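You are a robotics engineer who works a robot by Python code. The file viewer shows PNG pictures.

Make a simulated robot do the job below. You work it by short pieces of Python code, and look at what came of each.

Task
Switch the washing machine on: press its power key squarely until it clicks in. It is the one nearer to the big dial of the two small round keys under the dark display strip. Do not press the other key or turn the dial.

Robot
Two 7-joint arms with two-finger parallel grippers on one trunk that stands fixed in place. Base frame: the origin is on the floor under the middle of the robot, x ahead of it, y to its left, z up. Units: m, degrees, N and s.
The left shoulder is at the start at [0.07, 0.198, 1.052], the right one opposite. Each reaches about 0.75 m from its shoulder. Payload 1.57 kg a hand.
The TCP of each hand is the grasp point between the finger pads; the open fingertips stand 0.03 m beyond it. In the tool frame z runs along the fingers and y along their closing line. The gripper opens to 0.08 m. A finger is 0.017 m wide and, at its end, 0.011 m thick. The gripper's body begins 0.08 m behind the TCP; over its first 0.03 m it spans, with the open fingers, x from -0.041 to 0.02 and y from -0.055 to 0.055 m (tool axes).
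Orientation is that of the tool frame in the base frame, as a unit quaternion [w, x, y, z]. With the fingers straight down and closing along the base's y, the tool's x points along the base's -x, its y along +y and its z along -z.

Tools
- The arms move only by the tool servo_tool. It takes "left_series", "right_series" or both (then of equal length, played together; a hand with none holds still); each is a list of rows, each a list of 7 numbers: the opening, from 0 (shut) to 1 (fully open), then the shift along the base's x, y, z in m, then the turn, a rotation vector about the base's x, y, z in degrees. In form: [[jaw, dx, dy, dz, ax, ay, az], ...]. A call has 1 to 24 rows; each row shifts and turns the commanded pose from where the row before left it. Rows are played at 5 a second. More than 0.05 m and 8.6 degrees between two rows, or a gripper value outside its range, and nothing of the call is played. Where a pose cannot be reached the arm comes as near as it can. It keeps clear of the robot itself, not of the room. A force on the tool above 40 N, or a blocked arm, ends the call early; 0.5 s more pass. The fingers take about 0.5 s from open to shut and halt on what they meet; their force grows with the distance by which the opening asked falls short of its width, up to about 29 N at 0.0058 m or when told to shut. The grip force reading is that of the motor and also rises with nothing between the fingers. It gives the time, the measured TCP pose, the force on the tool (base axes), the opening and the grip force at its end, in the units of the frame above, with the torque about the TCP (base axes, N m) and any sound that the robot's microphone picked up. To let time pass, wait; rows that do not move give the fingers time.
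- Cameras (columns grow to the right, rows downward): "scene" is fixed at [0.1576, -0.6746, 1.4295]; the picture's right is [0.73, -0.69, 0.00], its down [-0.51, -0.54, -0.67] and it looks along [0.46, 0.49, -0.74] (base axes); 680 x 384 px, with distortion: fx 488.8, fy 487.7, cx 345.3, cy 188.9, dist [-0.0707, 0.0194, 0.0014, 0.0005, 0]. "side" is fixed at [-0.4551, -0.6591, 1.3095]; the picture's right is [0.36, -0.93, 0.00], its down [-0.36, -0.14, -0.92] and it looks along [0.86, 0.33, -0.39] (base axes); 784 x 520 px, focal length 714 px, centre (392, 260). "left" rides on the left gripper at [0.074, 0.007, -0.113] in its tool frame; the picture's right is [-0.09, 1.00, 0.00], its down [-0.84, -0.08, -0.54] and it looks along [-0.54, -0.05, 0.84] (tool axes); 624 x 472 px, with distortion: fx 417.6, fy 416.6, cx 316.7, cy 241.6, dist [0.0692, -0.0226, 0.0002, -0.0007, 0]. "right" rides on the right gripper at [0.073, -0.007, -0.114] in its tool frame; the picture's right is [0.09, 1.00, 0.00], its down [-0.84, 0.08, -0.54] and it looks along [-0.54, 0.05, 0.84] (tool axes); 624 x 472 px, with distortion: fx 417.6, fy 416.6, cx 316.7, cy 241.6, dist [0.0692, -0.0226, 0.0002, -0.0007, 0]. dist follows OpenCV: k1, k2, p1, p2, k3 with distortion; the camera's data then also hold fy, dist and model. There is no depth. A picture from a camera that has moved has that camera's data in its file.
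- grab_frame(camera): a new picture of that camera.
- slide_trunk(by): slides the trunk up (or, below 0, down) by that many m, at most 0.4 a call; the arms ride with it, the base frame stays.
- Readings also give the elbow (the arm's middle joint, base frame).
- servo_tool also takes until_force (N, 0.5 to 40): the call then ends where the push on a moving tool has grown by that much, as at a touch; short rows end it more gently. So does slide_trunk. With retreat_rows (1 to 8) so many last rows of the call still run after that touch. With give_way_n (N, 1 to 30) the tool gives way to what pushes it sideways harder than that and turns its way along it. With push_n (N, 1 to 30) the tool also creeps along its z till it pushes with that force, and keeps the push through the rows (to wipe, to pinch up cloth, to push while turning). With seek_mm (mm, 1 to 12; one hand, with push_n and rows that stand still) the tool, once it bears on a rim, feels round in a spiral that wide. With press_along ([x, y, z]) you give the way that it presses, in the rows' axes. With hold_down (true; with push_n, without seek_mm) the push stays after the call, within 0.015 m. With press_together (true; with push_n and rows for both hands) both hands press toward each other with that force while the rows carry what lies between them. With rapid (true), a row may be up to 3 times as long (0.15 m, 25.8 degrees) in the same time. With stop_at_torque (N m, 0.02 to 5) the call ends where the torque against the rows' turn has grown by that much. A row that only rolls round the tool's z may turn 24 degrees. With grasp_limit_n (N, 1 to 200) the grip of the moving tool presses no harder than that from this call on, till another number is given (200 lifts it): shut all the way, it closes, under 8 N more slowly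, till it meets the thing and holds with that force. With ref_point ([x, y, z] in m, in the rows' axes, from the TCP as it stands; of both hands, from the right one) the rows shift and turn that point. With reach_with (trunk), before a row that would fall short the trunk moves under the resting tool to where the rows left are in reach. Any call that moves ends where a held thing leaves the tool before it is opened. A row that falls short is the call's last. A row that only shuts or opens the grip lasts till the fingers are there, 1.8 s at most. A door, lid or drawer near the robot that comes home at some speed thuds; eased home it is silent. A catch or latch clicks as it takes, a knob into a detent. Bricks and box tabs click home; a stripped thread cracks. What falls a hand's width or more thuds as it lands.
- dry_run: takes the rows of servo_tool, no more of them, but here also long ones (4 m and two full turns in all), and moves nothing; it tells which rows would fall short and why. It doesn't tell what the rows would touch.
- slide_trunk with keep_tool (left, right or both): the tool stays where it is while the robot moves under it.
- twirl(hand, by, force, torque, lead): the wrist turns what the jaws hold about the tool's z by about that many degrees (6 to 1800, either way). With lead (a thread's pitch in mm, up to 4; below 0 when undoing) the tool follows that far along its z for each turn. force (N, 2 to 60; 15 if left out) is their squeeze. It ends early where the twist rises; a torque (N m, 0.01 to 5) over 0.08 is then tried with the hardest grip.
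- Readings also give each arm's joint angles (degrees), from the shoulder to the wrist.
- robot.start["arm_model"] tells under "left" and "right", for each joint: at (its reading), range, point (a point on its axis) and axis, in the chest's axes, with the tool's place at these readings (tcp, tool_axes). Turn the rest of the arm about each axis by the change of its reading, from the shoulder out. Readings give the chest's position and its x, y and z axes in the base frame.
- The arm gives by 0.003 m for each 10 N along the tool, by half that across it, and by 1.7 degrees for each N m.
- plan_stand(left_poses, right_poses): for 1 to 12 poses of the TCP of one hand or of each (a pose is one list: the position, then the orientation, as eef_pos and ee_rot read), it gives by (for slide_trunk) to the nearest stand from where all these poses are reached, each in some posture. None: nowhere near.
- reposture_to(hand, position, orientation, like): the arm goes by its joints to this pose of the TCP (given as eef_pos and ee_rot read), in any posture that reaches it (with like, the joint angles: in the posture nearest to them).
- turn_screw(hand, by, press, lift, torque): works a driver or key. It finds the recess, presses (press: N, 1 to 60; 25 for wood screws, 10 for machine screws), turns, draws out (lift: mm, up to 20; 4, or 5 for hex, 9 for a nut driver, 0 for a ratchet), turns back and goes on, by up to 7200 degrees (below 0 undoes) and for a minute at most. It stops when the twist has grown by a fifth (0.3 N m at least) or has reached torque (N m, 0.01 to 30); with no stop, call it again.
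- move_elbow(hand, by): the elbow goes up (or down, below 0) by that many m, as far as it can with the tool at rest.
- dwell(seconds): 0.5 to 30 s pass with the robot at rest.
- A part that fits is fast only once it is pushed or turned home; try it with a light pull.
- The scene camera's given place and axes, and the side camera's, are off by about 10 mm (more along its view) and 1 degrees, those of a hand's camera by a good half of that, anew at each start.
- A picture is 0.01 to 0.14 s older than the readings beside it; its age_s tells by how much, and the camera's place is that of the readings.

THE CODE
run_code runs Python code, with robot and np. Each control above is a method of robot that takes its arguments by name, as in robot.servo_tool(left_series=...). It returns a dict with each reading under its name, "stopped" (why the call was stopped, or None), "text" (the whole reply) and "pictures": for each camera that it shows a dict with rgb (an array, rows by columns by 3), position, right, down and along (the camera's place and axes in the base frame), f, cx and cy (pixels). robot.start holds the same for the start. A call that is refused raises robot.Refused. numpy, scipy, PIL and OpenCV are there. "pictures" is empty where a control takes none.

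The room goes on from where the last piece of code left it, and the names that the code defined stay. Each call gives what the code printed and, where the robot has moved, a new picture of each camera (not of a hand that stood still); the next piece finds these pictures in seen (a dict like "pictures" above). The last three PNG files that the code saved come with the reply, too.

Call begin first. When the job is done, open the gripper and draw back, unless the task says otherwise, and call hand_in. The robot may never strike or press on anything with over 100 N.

Request:
begin()

```text
The code runs in /workdir/runs/start0.
time: 0.0
left_eef_pos: [0.4207, -0.0733, 0.9933]
left_ee_rot: [0.0, 0.001, 1.0, 0.001]
left_force: [0.1, -0.4, 0.7]
left_wrist_torque: [-0.02, -0.02, -0.05]
left_width: 0.0799
left_grip_force: 0.0
left_joint angles: [94.2, 1.6, -65.0, 86.7, 93.0, -115.2, 86.7]
left_elbow: [0.3202, 0.1791, 1.0832]
right_eef_pos: [0.3314, -0.4453, 0.9263]
right_ee_rot: [-0.001, -0.001, 1.0, -0.001]
right_force: [0.5, 0.3, 0.2]
right_wrist_torque: [-0.02, 0.03, 0.01]
right_width: 0.0801
right_grip_force: 0.2
right_joint angles: [-38.4, 76.2, 62.4, 119.8, 91.7, -115.4, 19.1]
right_elbow: [0.0592, -0.4478, 1.0137]
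trunk travel left (down, up): [-0.625, 0.315]
chest position: [0.0024, -0.0016, 1.0506]
chest axes: [[1.0, 0.0, -0.0022], [0.0, 1.0, 0.0017], [0.0022, -0.0017, 1.0]]
at 0 s; pictures: scene, right, left, side
```

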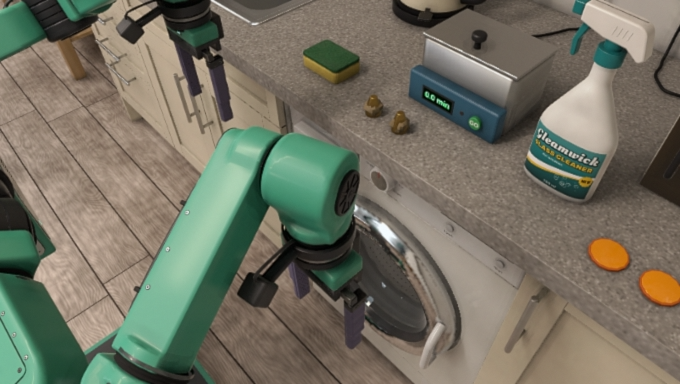

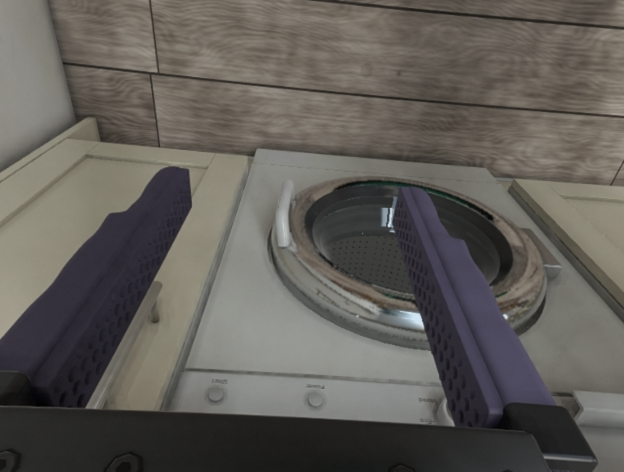

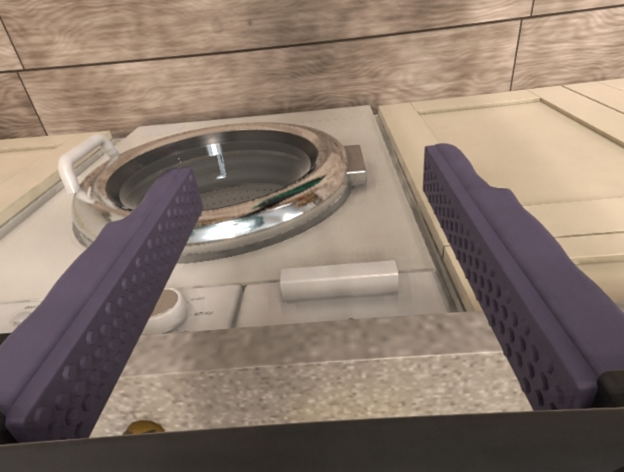

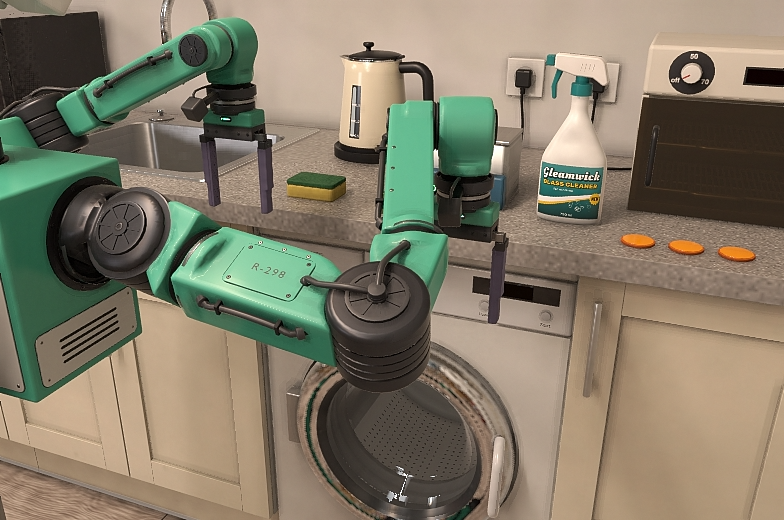

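```python
import cv2
from PIL import Image
P=robot.start['pictures']
for k,v in P.items():
    print(k,{a:(b if a!='rgb' else b.shape) for a,b in v.items()})
def crop(p,box,s,name):
    im=Image.fromarray(p['rgb']).crop(box); im=im.resize((im.width*s,im.height*s),Image.LANCZOS); im.save(name)
crop(P['right'],(170,340,500,440),4,'a.png')
crop(P['side'],(430,250,600,350),6,'b.png')
crop(P['scene'],(340,150,540,300),5,'c.png')
print(robot.start.keys())
print(robot.start['arm_model'])
```

```text
scene {'position': array([ 0.1576, -0.6746,  1.4295]), 'right': array([ 0.7252, -0.6885,  0.    ]), 'down': array([-0.5096, -0.5367, -0.6725]), 'along': array([ 0.4631,  0.4877, -0.7401]), 'f': 488.8, 'cx': 345.3, 'cy': 188.9, 'fy': 487.7, 'dist': array([-0.0707,  0.0194,  0.0014,  0.0005,  0.    ]), 'model': 'radial', 'age_s': 0.071, 'rgb': (384, 680, 3)}
right {'position': array([ 0.2577, -0.4516,  1.0435]), 'right': array([-9.430e-02,  9.956e-01, -4.000e-04]), 'down': array([0.8362, 0.0794, 0.5428]), 'along': array([ 0.5403,  0.0508, -0.8399]), 'f': 417.6, 'cx': 316.7, 'cy': 241.6, 'fy': 416.6, 'dist': array([ 0.0692, -0.0226,  0.0002, -0.0007,  0.    ]), 'model': 'radial', 'age_s': 0.102, 'rgb': (472, 624, 3)}
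left {'position': array([ 0.3474, -0.0669,  1.1056]), 'right': array([9.220e-02, 9.958e-01, 8.000e-04]), 'down': array([ 0.8373, -0.078 ,  0.5413]), 'along': array([ 0.5389, -0.0492, -0.8409]), 'f': 417.6, 'cx': 316.7, 'cy': 241.6, 'fy': 416.6, 'dist': array([ 0.0692, -0.0226,  0.0002, -0.0007,  0.    ]), 'model': 'radial', 'age_s': 0.069, 'rgb': (472, 624, 3)}
side {'position': array([-0.4551, -0.6591,  1.3095]), 'right': array([ 0.3603, -0.9328,  0.    ]), 'down': array([-0.3601, -0.1391, -0.9225]), 'along': array([ 0.8605,  0.3324, -0.386 ]), 'f': 714.3, 'cx': 392.0, 'cy': 260.0, 'age_s': 0.075, 'rgb': (520, 784, 3)}
dict_keys(['stopped', 'text', 'time', 'left_eef_pos', 'left_ee_rot', 'left_force', 'left_wrist_torque', 'left_width', 'left_grip_force', 'left_joint angles', 'left_elbow', 'right_eef_pos', 'right_ee_rot', 'right_force', 'right_wrist_torque', 'right_width', 'right_grip_force', 'right_joint angles', 'right_elbow', 'trunk travel left (down, up)', 'chest position', 'chest axes', 'pictures', 'arm_model'])
{'left': {'at': [94.17, 1.65, -64.99, 86.75, 93.01, -115.23, 86.69], 'range': [[-66.0, 170.0], [-23.0, 147.0], [-147.0, 147.0], [2.0, 144.0], [-164.0, 164.0], [-115.0, 115.0], [-172.0, 172.0]], 'point': [[0.0677, 0.1353, 0.0002], [0.0677, 0.2001, 0.0001], [0.1424, 0.2023, 0.0057], [0.3166, 0.1822, 0.0306], [0.3489, 0.1021, 0.0711], [0.4161, -0.0695, 0.1544], [0.4163, -0.0696, 0.0994]], 'axis': [[0.0, -1.0, 0.0017], [-0.0749, 0.0017, 0.9972], [-0.9968, -0.0289, -0.0748], [0.08, -0.4241, -0.9021], [-0.0509, 0.9021, -0.4286], [-0.9983, -0.0578, -0.0031], [-0.0033, 0.0023, 1.0]], 'slides': [False, False, False, False, False, False, False], 'tcp': [0.4168, -0.07, -0.0556], 'tool_axes': [[-1.0, -0.0002, -0.0033], [-0.0002, 1.0, -0.0023], [0.0033, -0.0023, -1.0]]},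 'right': {'at': [-38.37, 76.16, 62.38, 119.8, 91.68, -115.4, 19.11], 'range': [[-66.0, 170.0], [-23.0, 147.0], [-147.0, 147.0], [2.0, 144.0], [-164.0, 164.0], [-115.0, 115.0], [-172.0, 172.0]], 'point': [[0.0677, -0.1317, 0.0007], [0.0677, -0.1966, 0.0008], [0.0566, -0.2694, -0.0132], [0.0556, -0.4451, -0.0349], [0.1422, -0.4441, 0.0052], [0.3262, -0.4403, 0.0889], [0.3264, -0.4406, 0.0339]], 'axis': [[0.0, -1.0, 0.0017], [-0.7853, 0.0011, 0.6191], [-0.1481, -0.9713, -0.1863], [-0.4172, -0.1094, 0.9022], [0.8517, 0.2993, 0.4302], [0.3292, -0.9443, 0.0052], [0.0029, -0.0044, -1.0]], 'slides': [False, False, False, False, False, False, False], 'tcp': [0.3268, -0.4413, -0.1211], 'tool_axes': [[-1.0, -0.0019, -0.0029], [-0.0019, 1.0, -0.0044], [0.0029, -0.0044, -1.0]]}}
at 0 s; pictures: a.png, b.png, c.png
```

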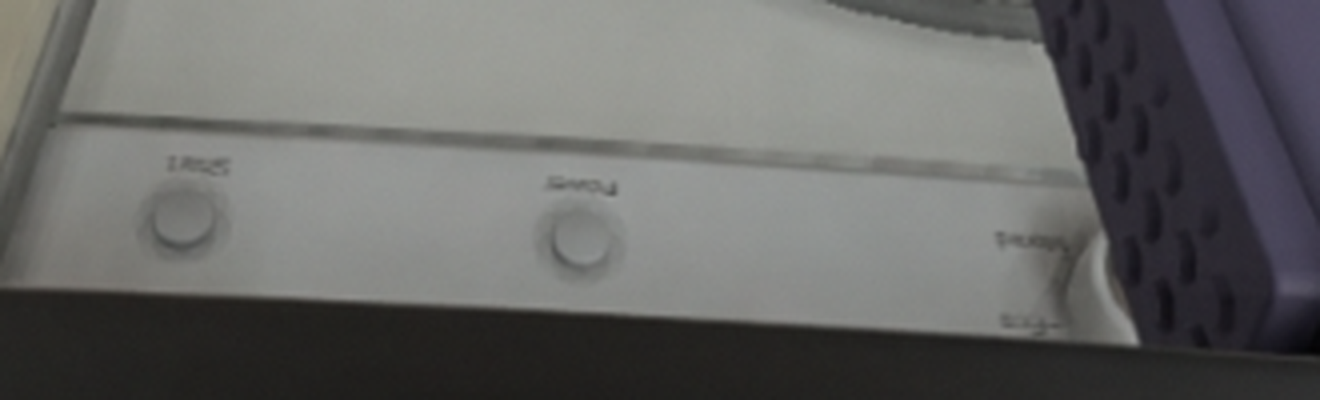

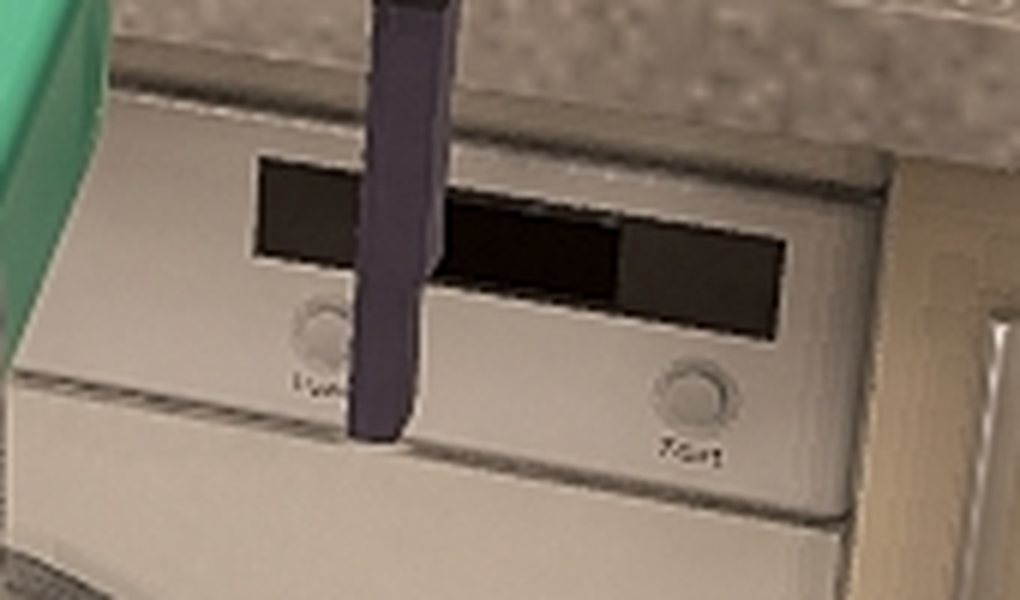

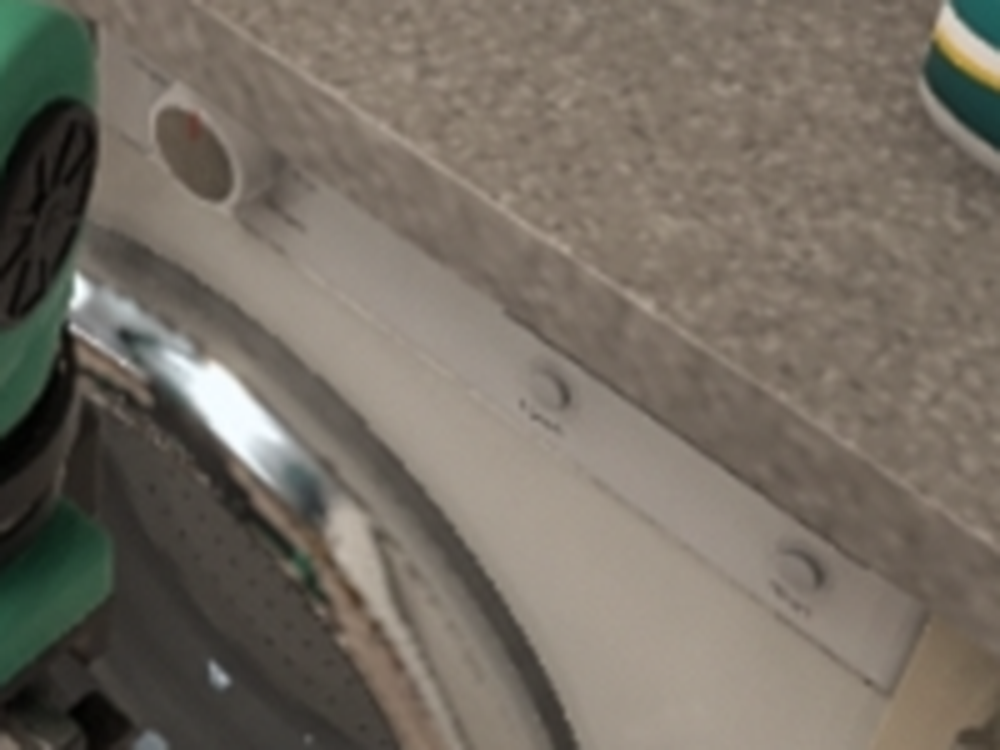

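```python
def Kd(p):
    K=np.array([[p['f'],0,p['cx']],[0,p.get('fy',p['f']),p['cy']],[0,0,1.]])
    return K,np.array(p.get('dist',np.zeros(5)),float)
def ray(p,u,v):
    K,d=Kd(p)
    x,y=cv2.undistortPoints(np.array([[[u,v]]],float),K,d)[0,0]
    r=x*np.array(p['right'])+y*np.array(p['down'])+np.array(p['along'])
    return np.array(p['position']),r/np.linalg.norm(r)
def proj(p,X):
    K,d=Kd(p); R=np.array([p['right'],p['down'],p['along']])
    c=R@(np.array(X)-p['position'])
    return cv2.projectPoints(c.reshape(1,3),np.zeros(3),np.zeros(3),K,d)[0][0,0]
def tri(obs):
    A=np.zeros((3,3));b=np.zeros(3)
    rs=[ray(*o) for o in obs]
    for o,r in rs:
        M=np.eye(3)-np.outer(r,r);A+=M;b+=M@o
    X=np.linalg.solve(A,b)
    return X.round(4),[round(float(np.linalg.norm(np.cross(X-o,r))),4) for o,r in rs]
pw=[(P['right'],170+581/4,340+238/4),(P['side'],430+327/6,250+335/6),(P['scene'],340+546/5,150+389/5)]
st=[(P['right'],170+184/4,340+218/4),(P['side'],430+694/6,250+397/6),(P['scene'],340+799/5,150+570/5)]
print(tri(pw),tri(st))
for i,j in [(0,1),(0,2),(1,2)]:
    print(tri([pw[i],pw[j]]),tri([st[i],st[j]]))
print('dial',tri([(P['scene'],340+194/5,150+153/5),(P['left'],160,303)]))
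```

```text
(array([ 0.6505, -0.4138,  0.7515]), [0.0023, 0.0082, 0.006]) (array([ 0.6493, -0.5205,  0.7529]), [0.0023, 0.008, 0.0058])
(array([ 0.6215, -0.4156,  0.7698]), [0.0038, 0.0038]) (array([ 0.6258, -0.5172,  0.7672]), [0.0027, 0.0027])
(array([ 0.655 , -0.4168,  0.7466]), [0.0015, 0.0015]) (array([ 0.655 , -0.5244,  0.7477]), [0.0008, 0.0008])
(array([ 0.653 , -0.4118,  0.7495]), [0.007, 0.007]) (array([ 0.6537, -0.5185,  0.7494]), [0.0067, 0.0067])
dial (array([ 0.6342, -0.2624,  0.76  ]), [0.0021, 0.0021])
at 0 s; pictures: none, as the robot has not moved
```

```python
from scipy.spatial.transform import Rotation as Ro
def q(R):
    x,y,z,w=R.as_quat(); return [w,x,y,z]
def Rq(qq): return Ro.from_quat([qq[1],qq[2],qq[3],qq[0]])
R0=Rq(robot.start['right_ee_rot'])
Rt=Ro.from_matrix(np.array([[0,0,-1],[0,1,0],[1,0,0]]).T)
print(Rt.as_matrix(),q(Rt),(Rt*R0.inv()).as_rotvec(degrees=True))
r=robot.plan_stand(right_poses=[[0.45,-0.415,0.75]+q(Rt),[0.55,-0.415,0.75]+q(Rt),[0.635,-0.415,0.75]+q(Rt)])
print(r['text'])
r=robot.dry_run(right_series=[[1,0.12,0.03,-0.05,0,-45,0],[1,0.0,0,-0.126,0,-45,0],[1,0.1,0,0,0,0,0],[1,0.08,0,0,0,0,0]])
print(r['text'])
```

```text
[[ 0.  0.  1.]
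 [ 0.  1.  0.]
 [-1.  0.  0.]] [np.float64(0.7071067811865475), np.float64(0.0), np.float64(0.7071067811865475), np.float64(0.0)] [  0.180049   -90.11452601   0.        ]
by: -0.2
every row is in reach
at 0 s; pictures: scene, side
```

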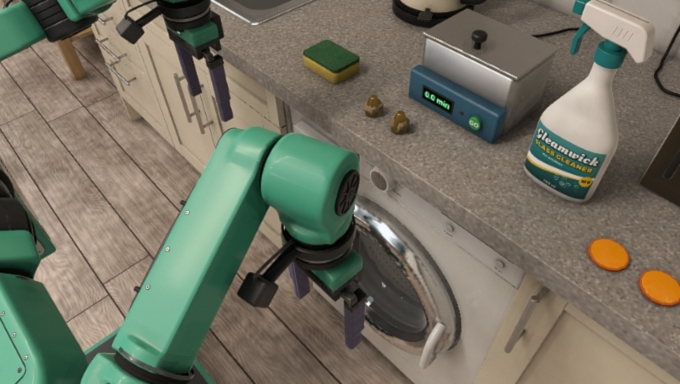

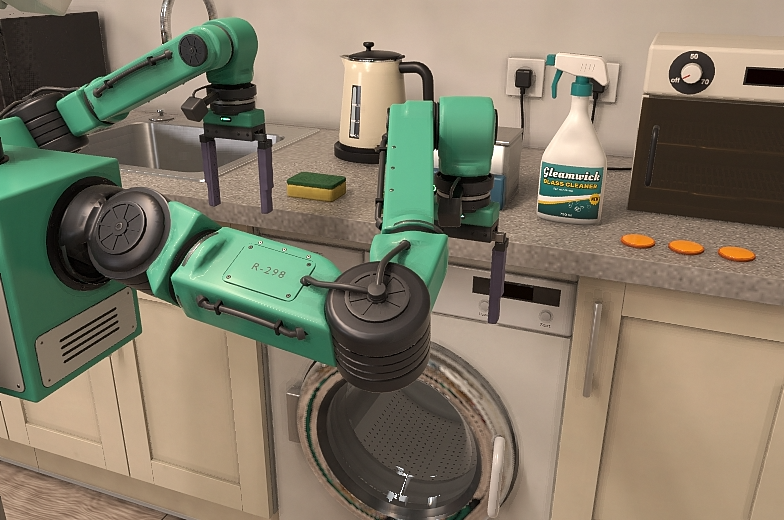

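```python
r=robot.slide_trunk(by=-0.2); print(r['text'])
last=r
def rows_to(r,pos,R,jaw,step=0.03,astep=7,hand='right'):
    p0=np.array(r[hand+'_eef_pos']);R0=Rq(r[hand+'_ee_rot'])
    d=np.array(pos)-p0; a=(R*R0.inv()).as_rotvec(degrees=True)
    n=int(max(1,np.ceil(np.linalg.norm(d)/step),np.ceil(np.linalg.norm(a)/astep)))
    return [[jaw]+list(d/n)+list(a/n) for _ in range(n)]
rows=rows_to(last,[0.48,-0.415,0.75],Rt,1,astep=6)
print(len(rows),robot.dry_run(right_series=rows)['text'])
```

```text
time: 3.0
left_eef_pos: [0.4217, -0.0722, 0.7929]
left_ee_rot: [0.0, 0.001, 1.0, 0.001]
left_force: [-0.3, 0.1, 0.0]
left_wrist_torque: [-0.02, -0.03, 0.0]
left_width: 0.0799
left_grip_force: 0.1
left_joint angles: [94.0, 1.6, -65.0, 86.8, 92.8, -115.3, 86.6]
left_elbow: [0.319, 0.1783, 0.8837]
right_eef_pos: [0.3312, -0.444, 0.7289]
right_ee_rot: [-0.001, -0.001, 1.0, 0.0]
right_force: [0.2, 0.4, 0.7]
right_wrist_torque: [0.01, 0.01, -0.01]
right_width: 0.0801
right_grip_force: 0.0
right_joint angles: [-37.6, 76.1, 61.6, 119.7, 91.5, -115.5, 19.1]
right_elbow: [0.0576, -0.4453, 0.818]
trunk travel left (down, up): [-0.425, 0.515]
chest position: [0.0022, -0.0028, 0.8532]
chest axes: [[1.0, 0.0, -0.002], [0.0, 1.0, 0.0015], [0.002, -0.0015, 1.0]]
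16 every row is in reach
at 3 s; pictures: scene, right, left, side
```

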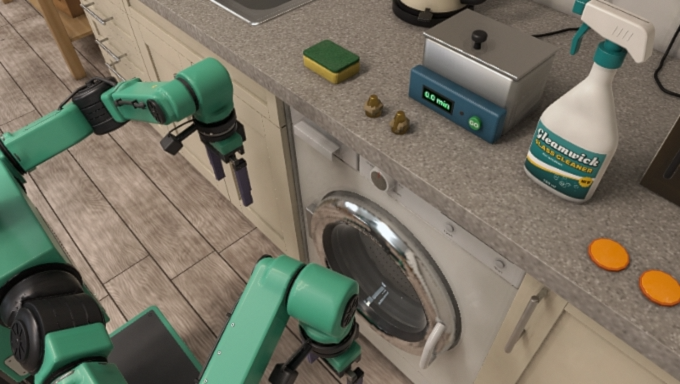

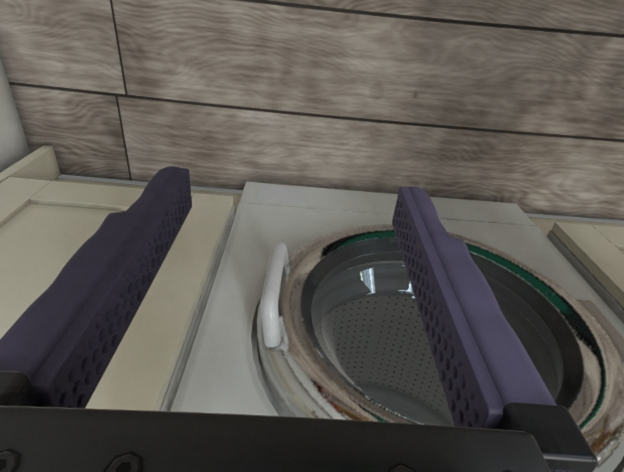

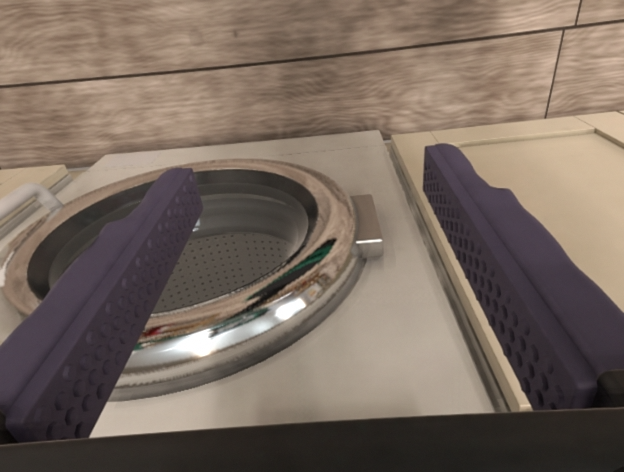

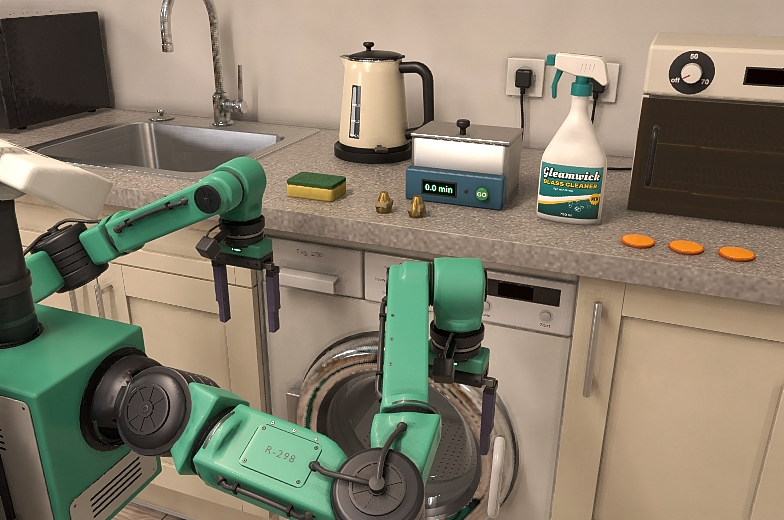

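```python
last=robot.servo_tool(right_series=rows); print(last['text'])
```

```text
time: 7.4
left_eef_pos: [0.4205, -0.0718, 0.7927]
left_ee_rot: [0.0, 0.001, 1.0, 0.001]
left_force: [0.3, -0.3, 1.1]
left_wrist_torque: [0.02, -0.01, 0.01]
left_width: 0.0799
left_grip_force: 0.1
left_joint angles: [94.4, 1.4, -64.8, 86.2, 93.0, -115.5, 86.5]
left_elbow: [0.3188, 0.1797, 0.8799]
right_eef_pos: [0.4788, -0.4147, 0.7486]
right_ee_rot: [0.707, 0.002, 0.707, 0.0]
right_force: [0.7, 0.5, -0.4]
right_wrist_torque: [-0.01, 0.01, -0.02]
right_width: 0.0801
right_grip_force: 0.1
right_joint angles: [-26.0, 29.7, 31.7, 131.9, 43.1, -24.5, -0.8]
right_elbow: [-0.0019, -0.3331, 0.6528]
right joints allow a turn about the tool's z of: [220.0, -300.0]
trunk travel left (down, up): [-0.425, 0.515]
chest position: [0.0011, -0.0018, 0.8492]
chest axes: [[1.0, 0.0, -0.002], [0.0, 1.0, 0.0014], [0.002, -0.0014, 1.0]]
at 7 s; pictures: scene, right, side
```

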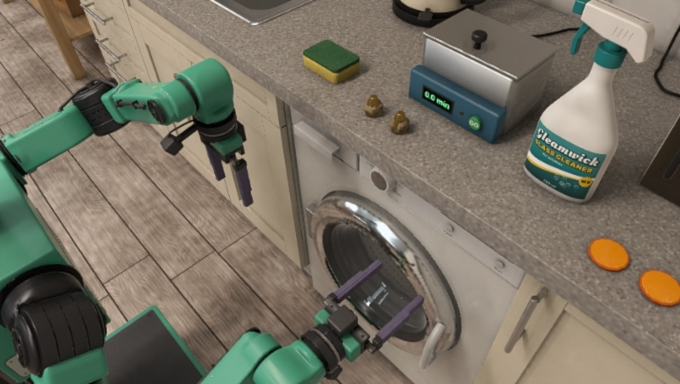

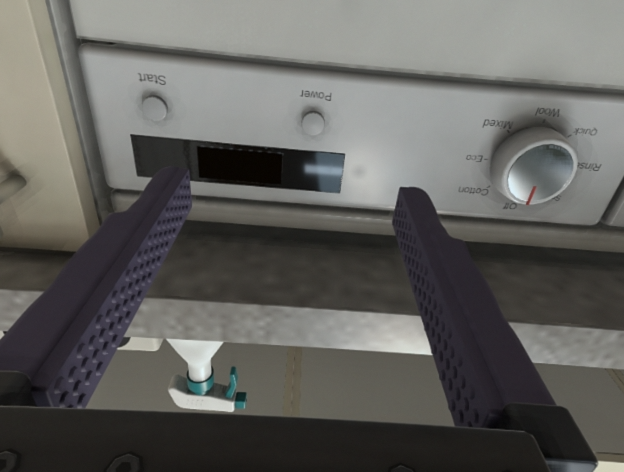

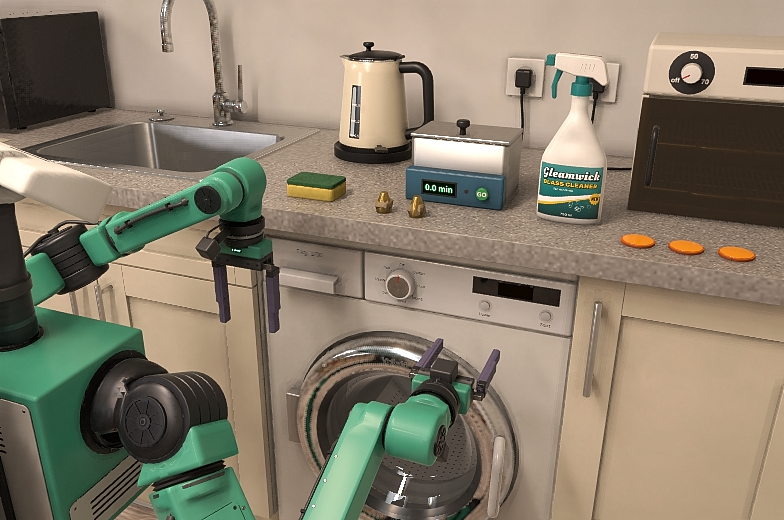

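```python
V1=seen['right']; r1=last
crop(V1,(110,60,400,210),4,'a.png')
print(tri([(V1,313,123.5),pw[0]]),tri([(V1,153.5,108),st[0]]))
last=robot.servo_tool(right_series=rows_to(last,[0.56,-0.415,0.75],Rt,1,step=0.02)+[[1,0,0,0,0,0,0]]*2); print(last['text'])
V2=robot.grab_frame(camera='right')['pictures']['right']; r2=last
crop(V2,(20,60,420,260),3,'b.png')
```

```text
(array([ 0.6379, -0.4172,  0.7605]), [0.0, 0.0]) (array([ 0.6386, -0.5205,  0.7607]), [0.0003, 0.0003])
time: 9.0
left_eef_pos: [0.4204, -0.0718, 0.7928]
left_ee_rot: [0.0, 0.001, 1.0, 0.001]
left_force: [0.1, -0.3, -0.4]
left_mean force: [-0.25, 0.3, 0.29]
left_wrist_torque: [0.01, 0.0, -0.03]
left_width: 0.0799
left_grip_force: 0.1
left_joint angles: [94.4, 1.4, -64.8, 86.3, 93.0, -115.6, 86.6]
left_elbow: [0.3188, 0.1797, 0.8799]
right_eef_pos: [0.5595, -0.4168, 0.7512]
right_ee_rot: [0.707, 0.002, 0.707, -0.001]
right_force: [-0.6, 0.9, -0.2]
right_mean force: [0.0, 0.22, 0.2]
right_wrist_torque: [0.0, 0.0, 0.0]
right_width: 0.0801
right_grip_force: 0.0
right_joint angles: [-3.9, 33.1, 17.5, 115.3, 36.0, -26.4, 1.1]
right_elbow: [0.0814, -0.3445, 0.6431]
right joints allow a turn about the tool's z of: [320.0, -300.0]
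trunk travel left (down, up): [-0.425, 0.515]
chest position: [0.0013, -0.0018, 0.8492]
chest axes: [[1.0, 0.0, -0.0022], [0.0, 1.0, 0.0014], [0.0022, -0.0014, 1.0]]
at 9 s; pictures: scene, right, side, a.png, b.png
```

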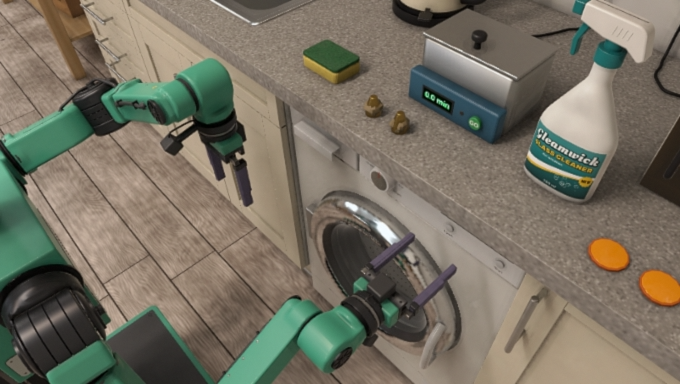

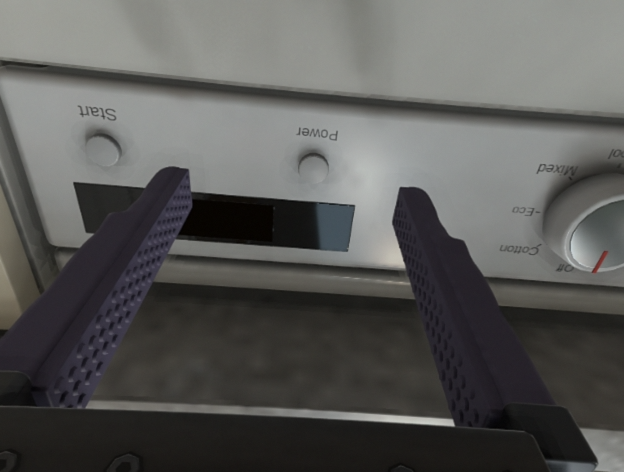

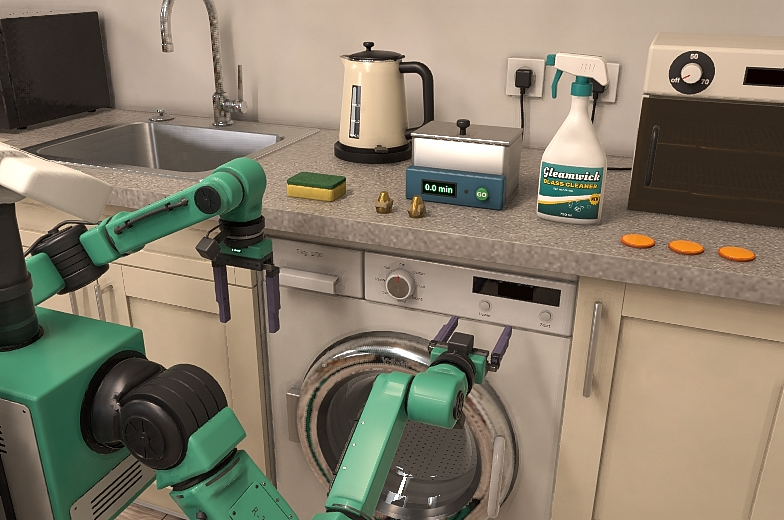

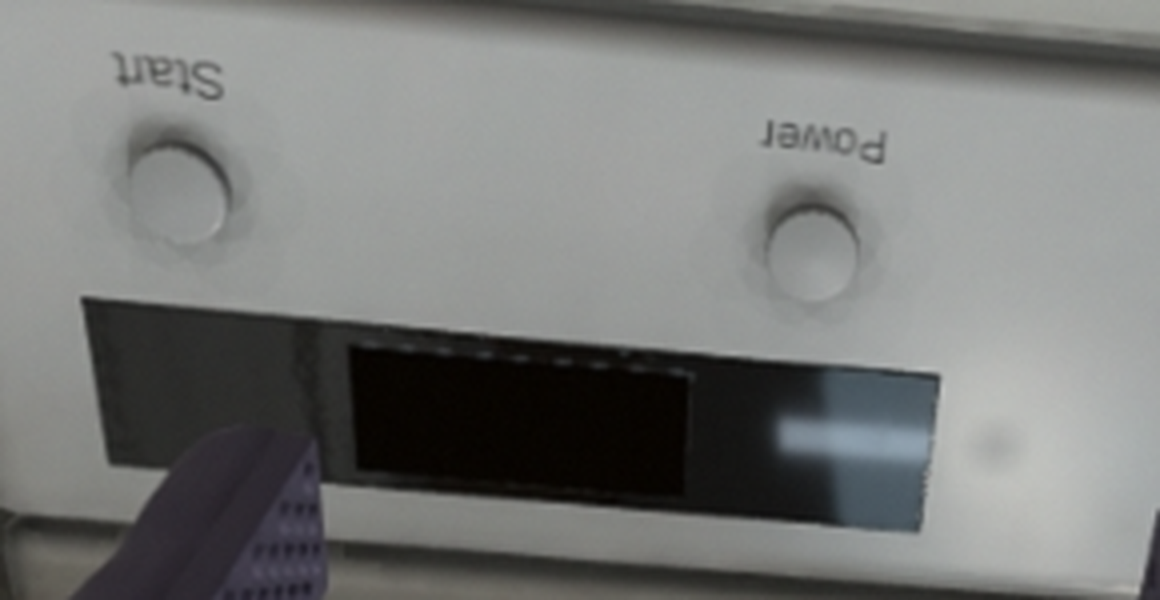

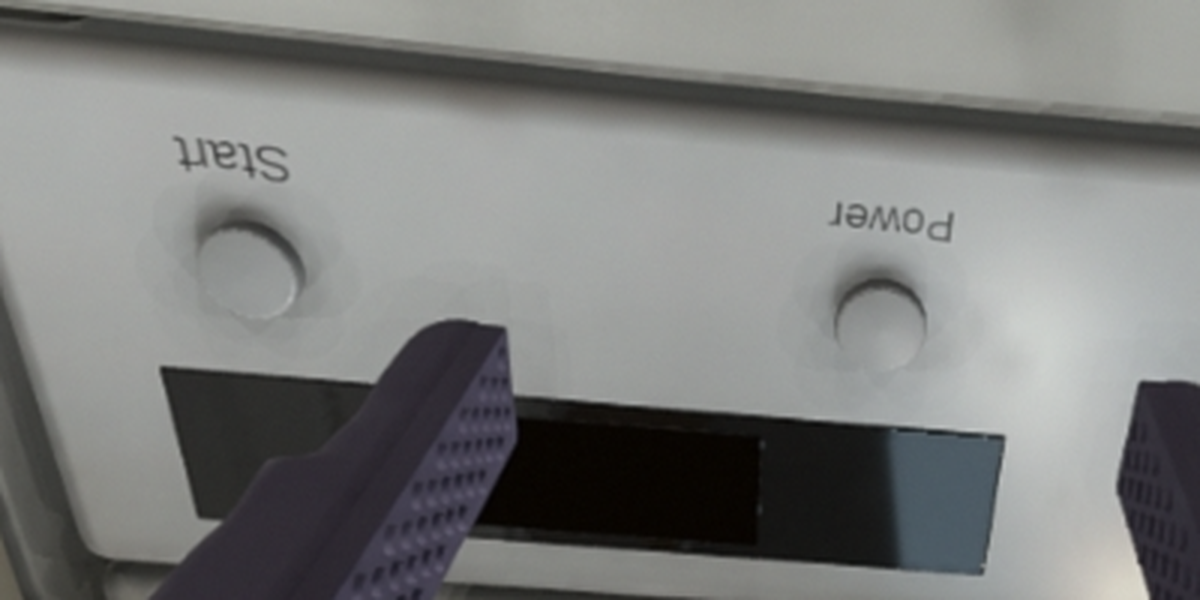

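```python
a=lambda x,y:(V1,110+x/4-0.5,60+y/4-0.5)
b=lambda x,y:(V2,20+x/3-0.5,60+y/3-0.5)
print('power',tri([a(813,256),b(881,329)]),tri([a(813,256),b(881,329),pw[0]]))
print('start',tri([a(179,197),b(248,273)]),tri([a(179,197),b(248,273),st[0]]))
for n,u,v in [('c1',(82,297),(160,366)),('c2',(941,375),(1005,436)),('c3',(919,532),(983,575)),('c4',(109,463),(198,517))]:
    print(n,tri([a(*u),b(*v)]))
def tool(r,X): return np.array(r['right_eef_pos'])+Rq(r['right_ee_rot']).apply(X)
for X in [(0.0085,-0.04,0.03),(-0.0085,-0.04,0.03),(0.0085,0.04,0.03),(-0.0085,0.04,0.03),(0,0,0.03)]:
    print(X,proj(V2,tool(r2,X)))
crop(V2,(140,140,460,260),4,'a.png')
last=robot.servo_tool(right_series=[[0,0,0,0,0,0,0]]*4); print(last['text'])
V3=robot.grab_frame(camera='right')['pictures']['right']; r3=last
crop(V3,(230,130,390,260),7,'b.png')
```

```text
power (array([ 0.6316, -0.4171,  0.7586]), [0.0003, 0.0003]) (array([ 0.6375, -0.4171,  0.7607]), [0.0004, 0.0005, 0.0002])
start (array([ 0.6441, -0.5212,  0.7634]), [0.0008, 0.0008]) (array([ 0.6385, -0.5195,  0.7613]), [0.0002, 0.0015, 0.0013])
c1 (array([ 0.6464, -0.5404,  0.783 ]), [0.0009, 0.0009])
c2 (array([ 0.636 , -0.3938,  0.7783]), [0.0001, 0.0001])
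c3 (array([ 0.6386, -0.3936,  0.8093]), [0.0003, 0.0003])
c4 (array([ 0.6453, -0.5399,  0.8132]), [0.0009, 0.0009])
(0.0085, -0.04, 0.03) [207.6963782  165.05228268]
(-0.0085, -0.04, 0.03) [210.01908611 205.67122094]
(0.0085, 0.04, 0.03) [420.49955321 182.90298565]
(-0.0085, 0.04, 0.03) [410.8191408  221.43982146]
(0, 0, 0.03) [313.67755275 194.65669574]
time: 10.5
left_eef_pos: [0.4205, -0.0718, 0.7927]
left_ee_rot: [0.0, 0.001, 1.0, 0.001]
left_force: [0.8, 0.1, 0.6]
left_mean force: [0.12, -0.04, 0.02]
left_wrist_torque: [0.03, 0.0, -0.02]
left_width: 0.0799
left_grip_force: 0.0
left_joint angles: [94.4, 1.4, -64.8, 86.3, 93.0, -115.6, 86.6]
left_elbow: [0.3188, 0.1797, 0.8799]
right_eef_pos: [0.559, -0.4153, 0.7499]
right_ee_rot: [0.707, 0.002, 0.707, -0.002]
right_force: [-0.4, 0.2, -1.0]
right_mean force: [-0.24, -0.1, -0.11]
right_wrist_torque: [0.0, 0.0, 0.02]
right_width: 0.0
right_grip_force: 22.2
right_joint angles: [-4.0, 33.1, 17.5, 115.2, 36.0, -26.1, 1.0]
right_elbow: [0.0814, -0.3445, 0.6431]
right joints allow a turn about the tool's z of: [320.0, -300.0]
trunk travel left (down, up): [-0.425, 0.515]
chest position: [0.0014, -0.0018, 0.8492]
chest axes: [[1.0, 0.0, -0.0024], [0.0, 1.0, 0.0014], [0.0024, -0.0014, 1.0]]
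at 11 s; pictures: scene, right, side, a.png, b.png
```

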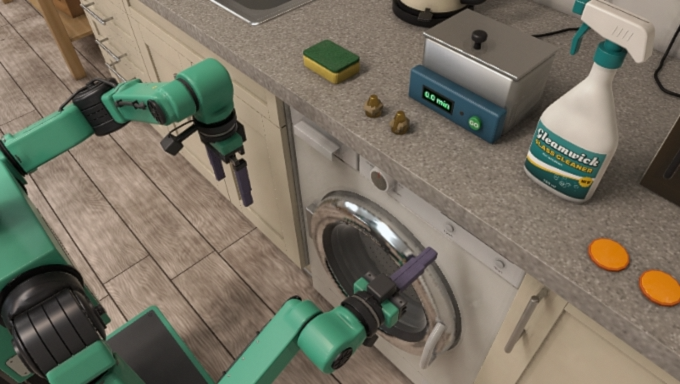

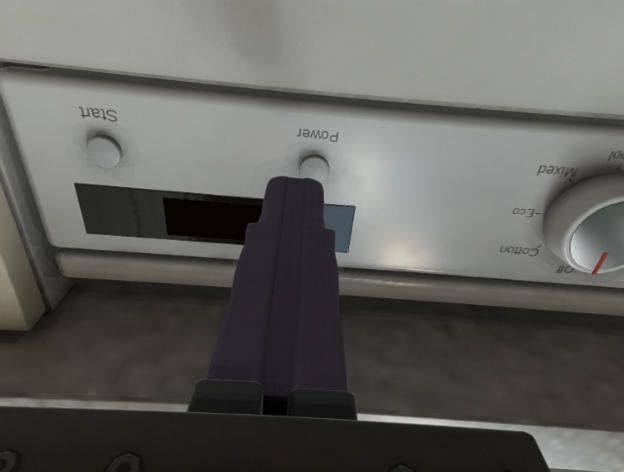

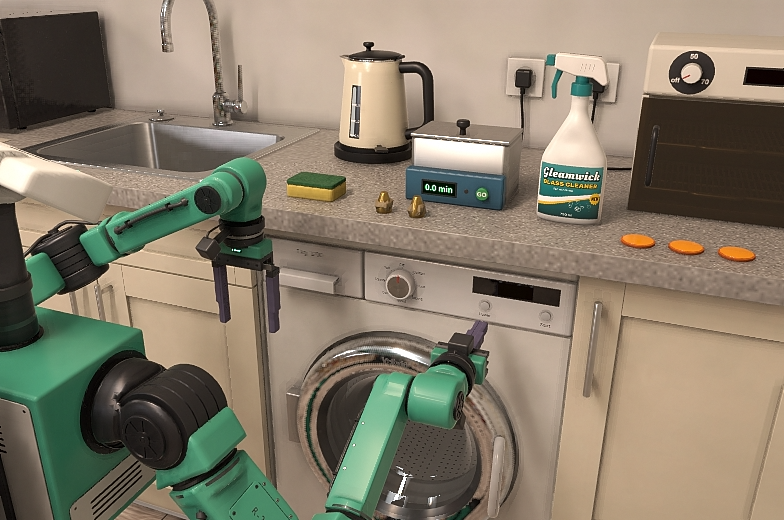

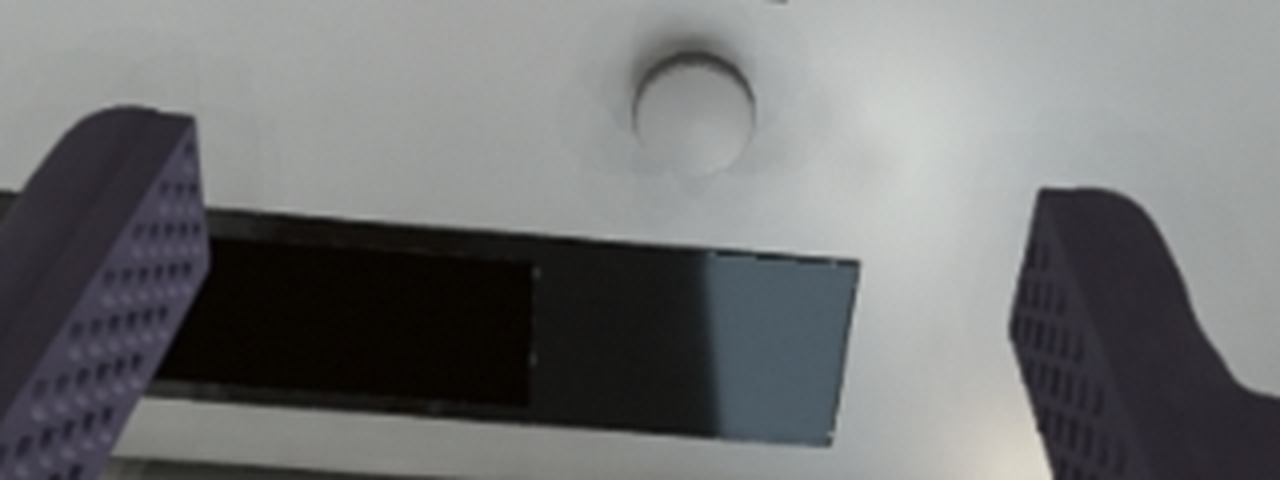

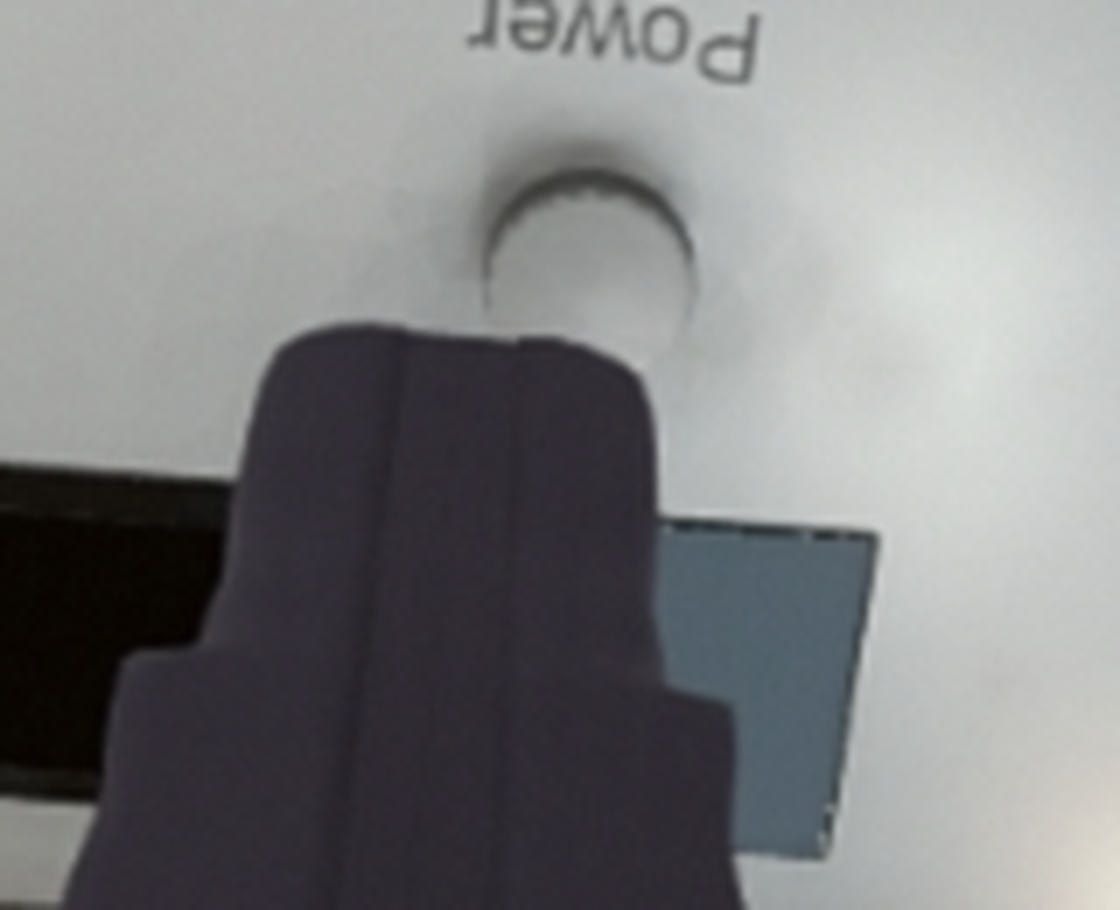

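```python
views=[(V1,r1),(V2,r2),(V3,r3)]
def go(pos,R,jaw,step=0.02,astep=5):
    global last
    last=robot.servo_tool(right_series=rows_to(last,pos,R,jaw,step=step,astep=astep)+[[jaw,0,0,0,0,0,0]]*3)
    print(last['stopped'],last['right_eef_pos'],last['right_ee_rot'],last['right_force'])
    g=robot.grab_frame(camera='right')
    return g['pictures']['right']
ims=[]
for pos,R in [([0.54,-0.455,0.735],Rt),([0.54,-0.45,0.785],Rt),([0.53,-0.385,0.785],Rt),([0.53,-0.42,0.76],Ro.from_euler('x',-25,degrees=True)*Rt),([0.53,-0.42,0.76],Ro.from_euler('x',25,degrees=True)*Rt),([0.56,-0.41,0.76],Rt)]:
    v=go(pos,R,1); views.append((v,last)); ims.append(v['rgb'])
Image.fromarray(np.vstack([np.hstack(ims[:3]),np.hstack(ims[3:])])).save('a.png')
```

```text
None [0.5404, -0.4548, 0.7357] [0.707, 0.001, 0.707, 0.004] [0.1, 0.3, -0.2]
None [0.541, -0.4497, 0.7853] [0.707, -0.003, 0.707, -0.001] [1.0, 0.1, 0.3]
None [0.5286, -0.385, 0.7855] [0.707, -0.002, 0.707, 0.0] [-0.2, 0.4, -0.3]
None [0.53, -0.419, 0.7589] [0.69, -0.152, 0.69, -0.156] [-0.5, 0.0, 0.4]
None [0.5312, -0.4215, 0.7597] [0.691, 0.153, 0.69, 0.154] [-0.1, 0.1, 0.4]
None [0.5601, -0.4093, 0.76] [0.708, 0.0, 0.706, 0.002] [-0.3, -0.2, -0.5]
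at 21 s; pictures: scene, right, side, a.png
```

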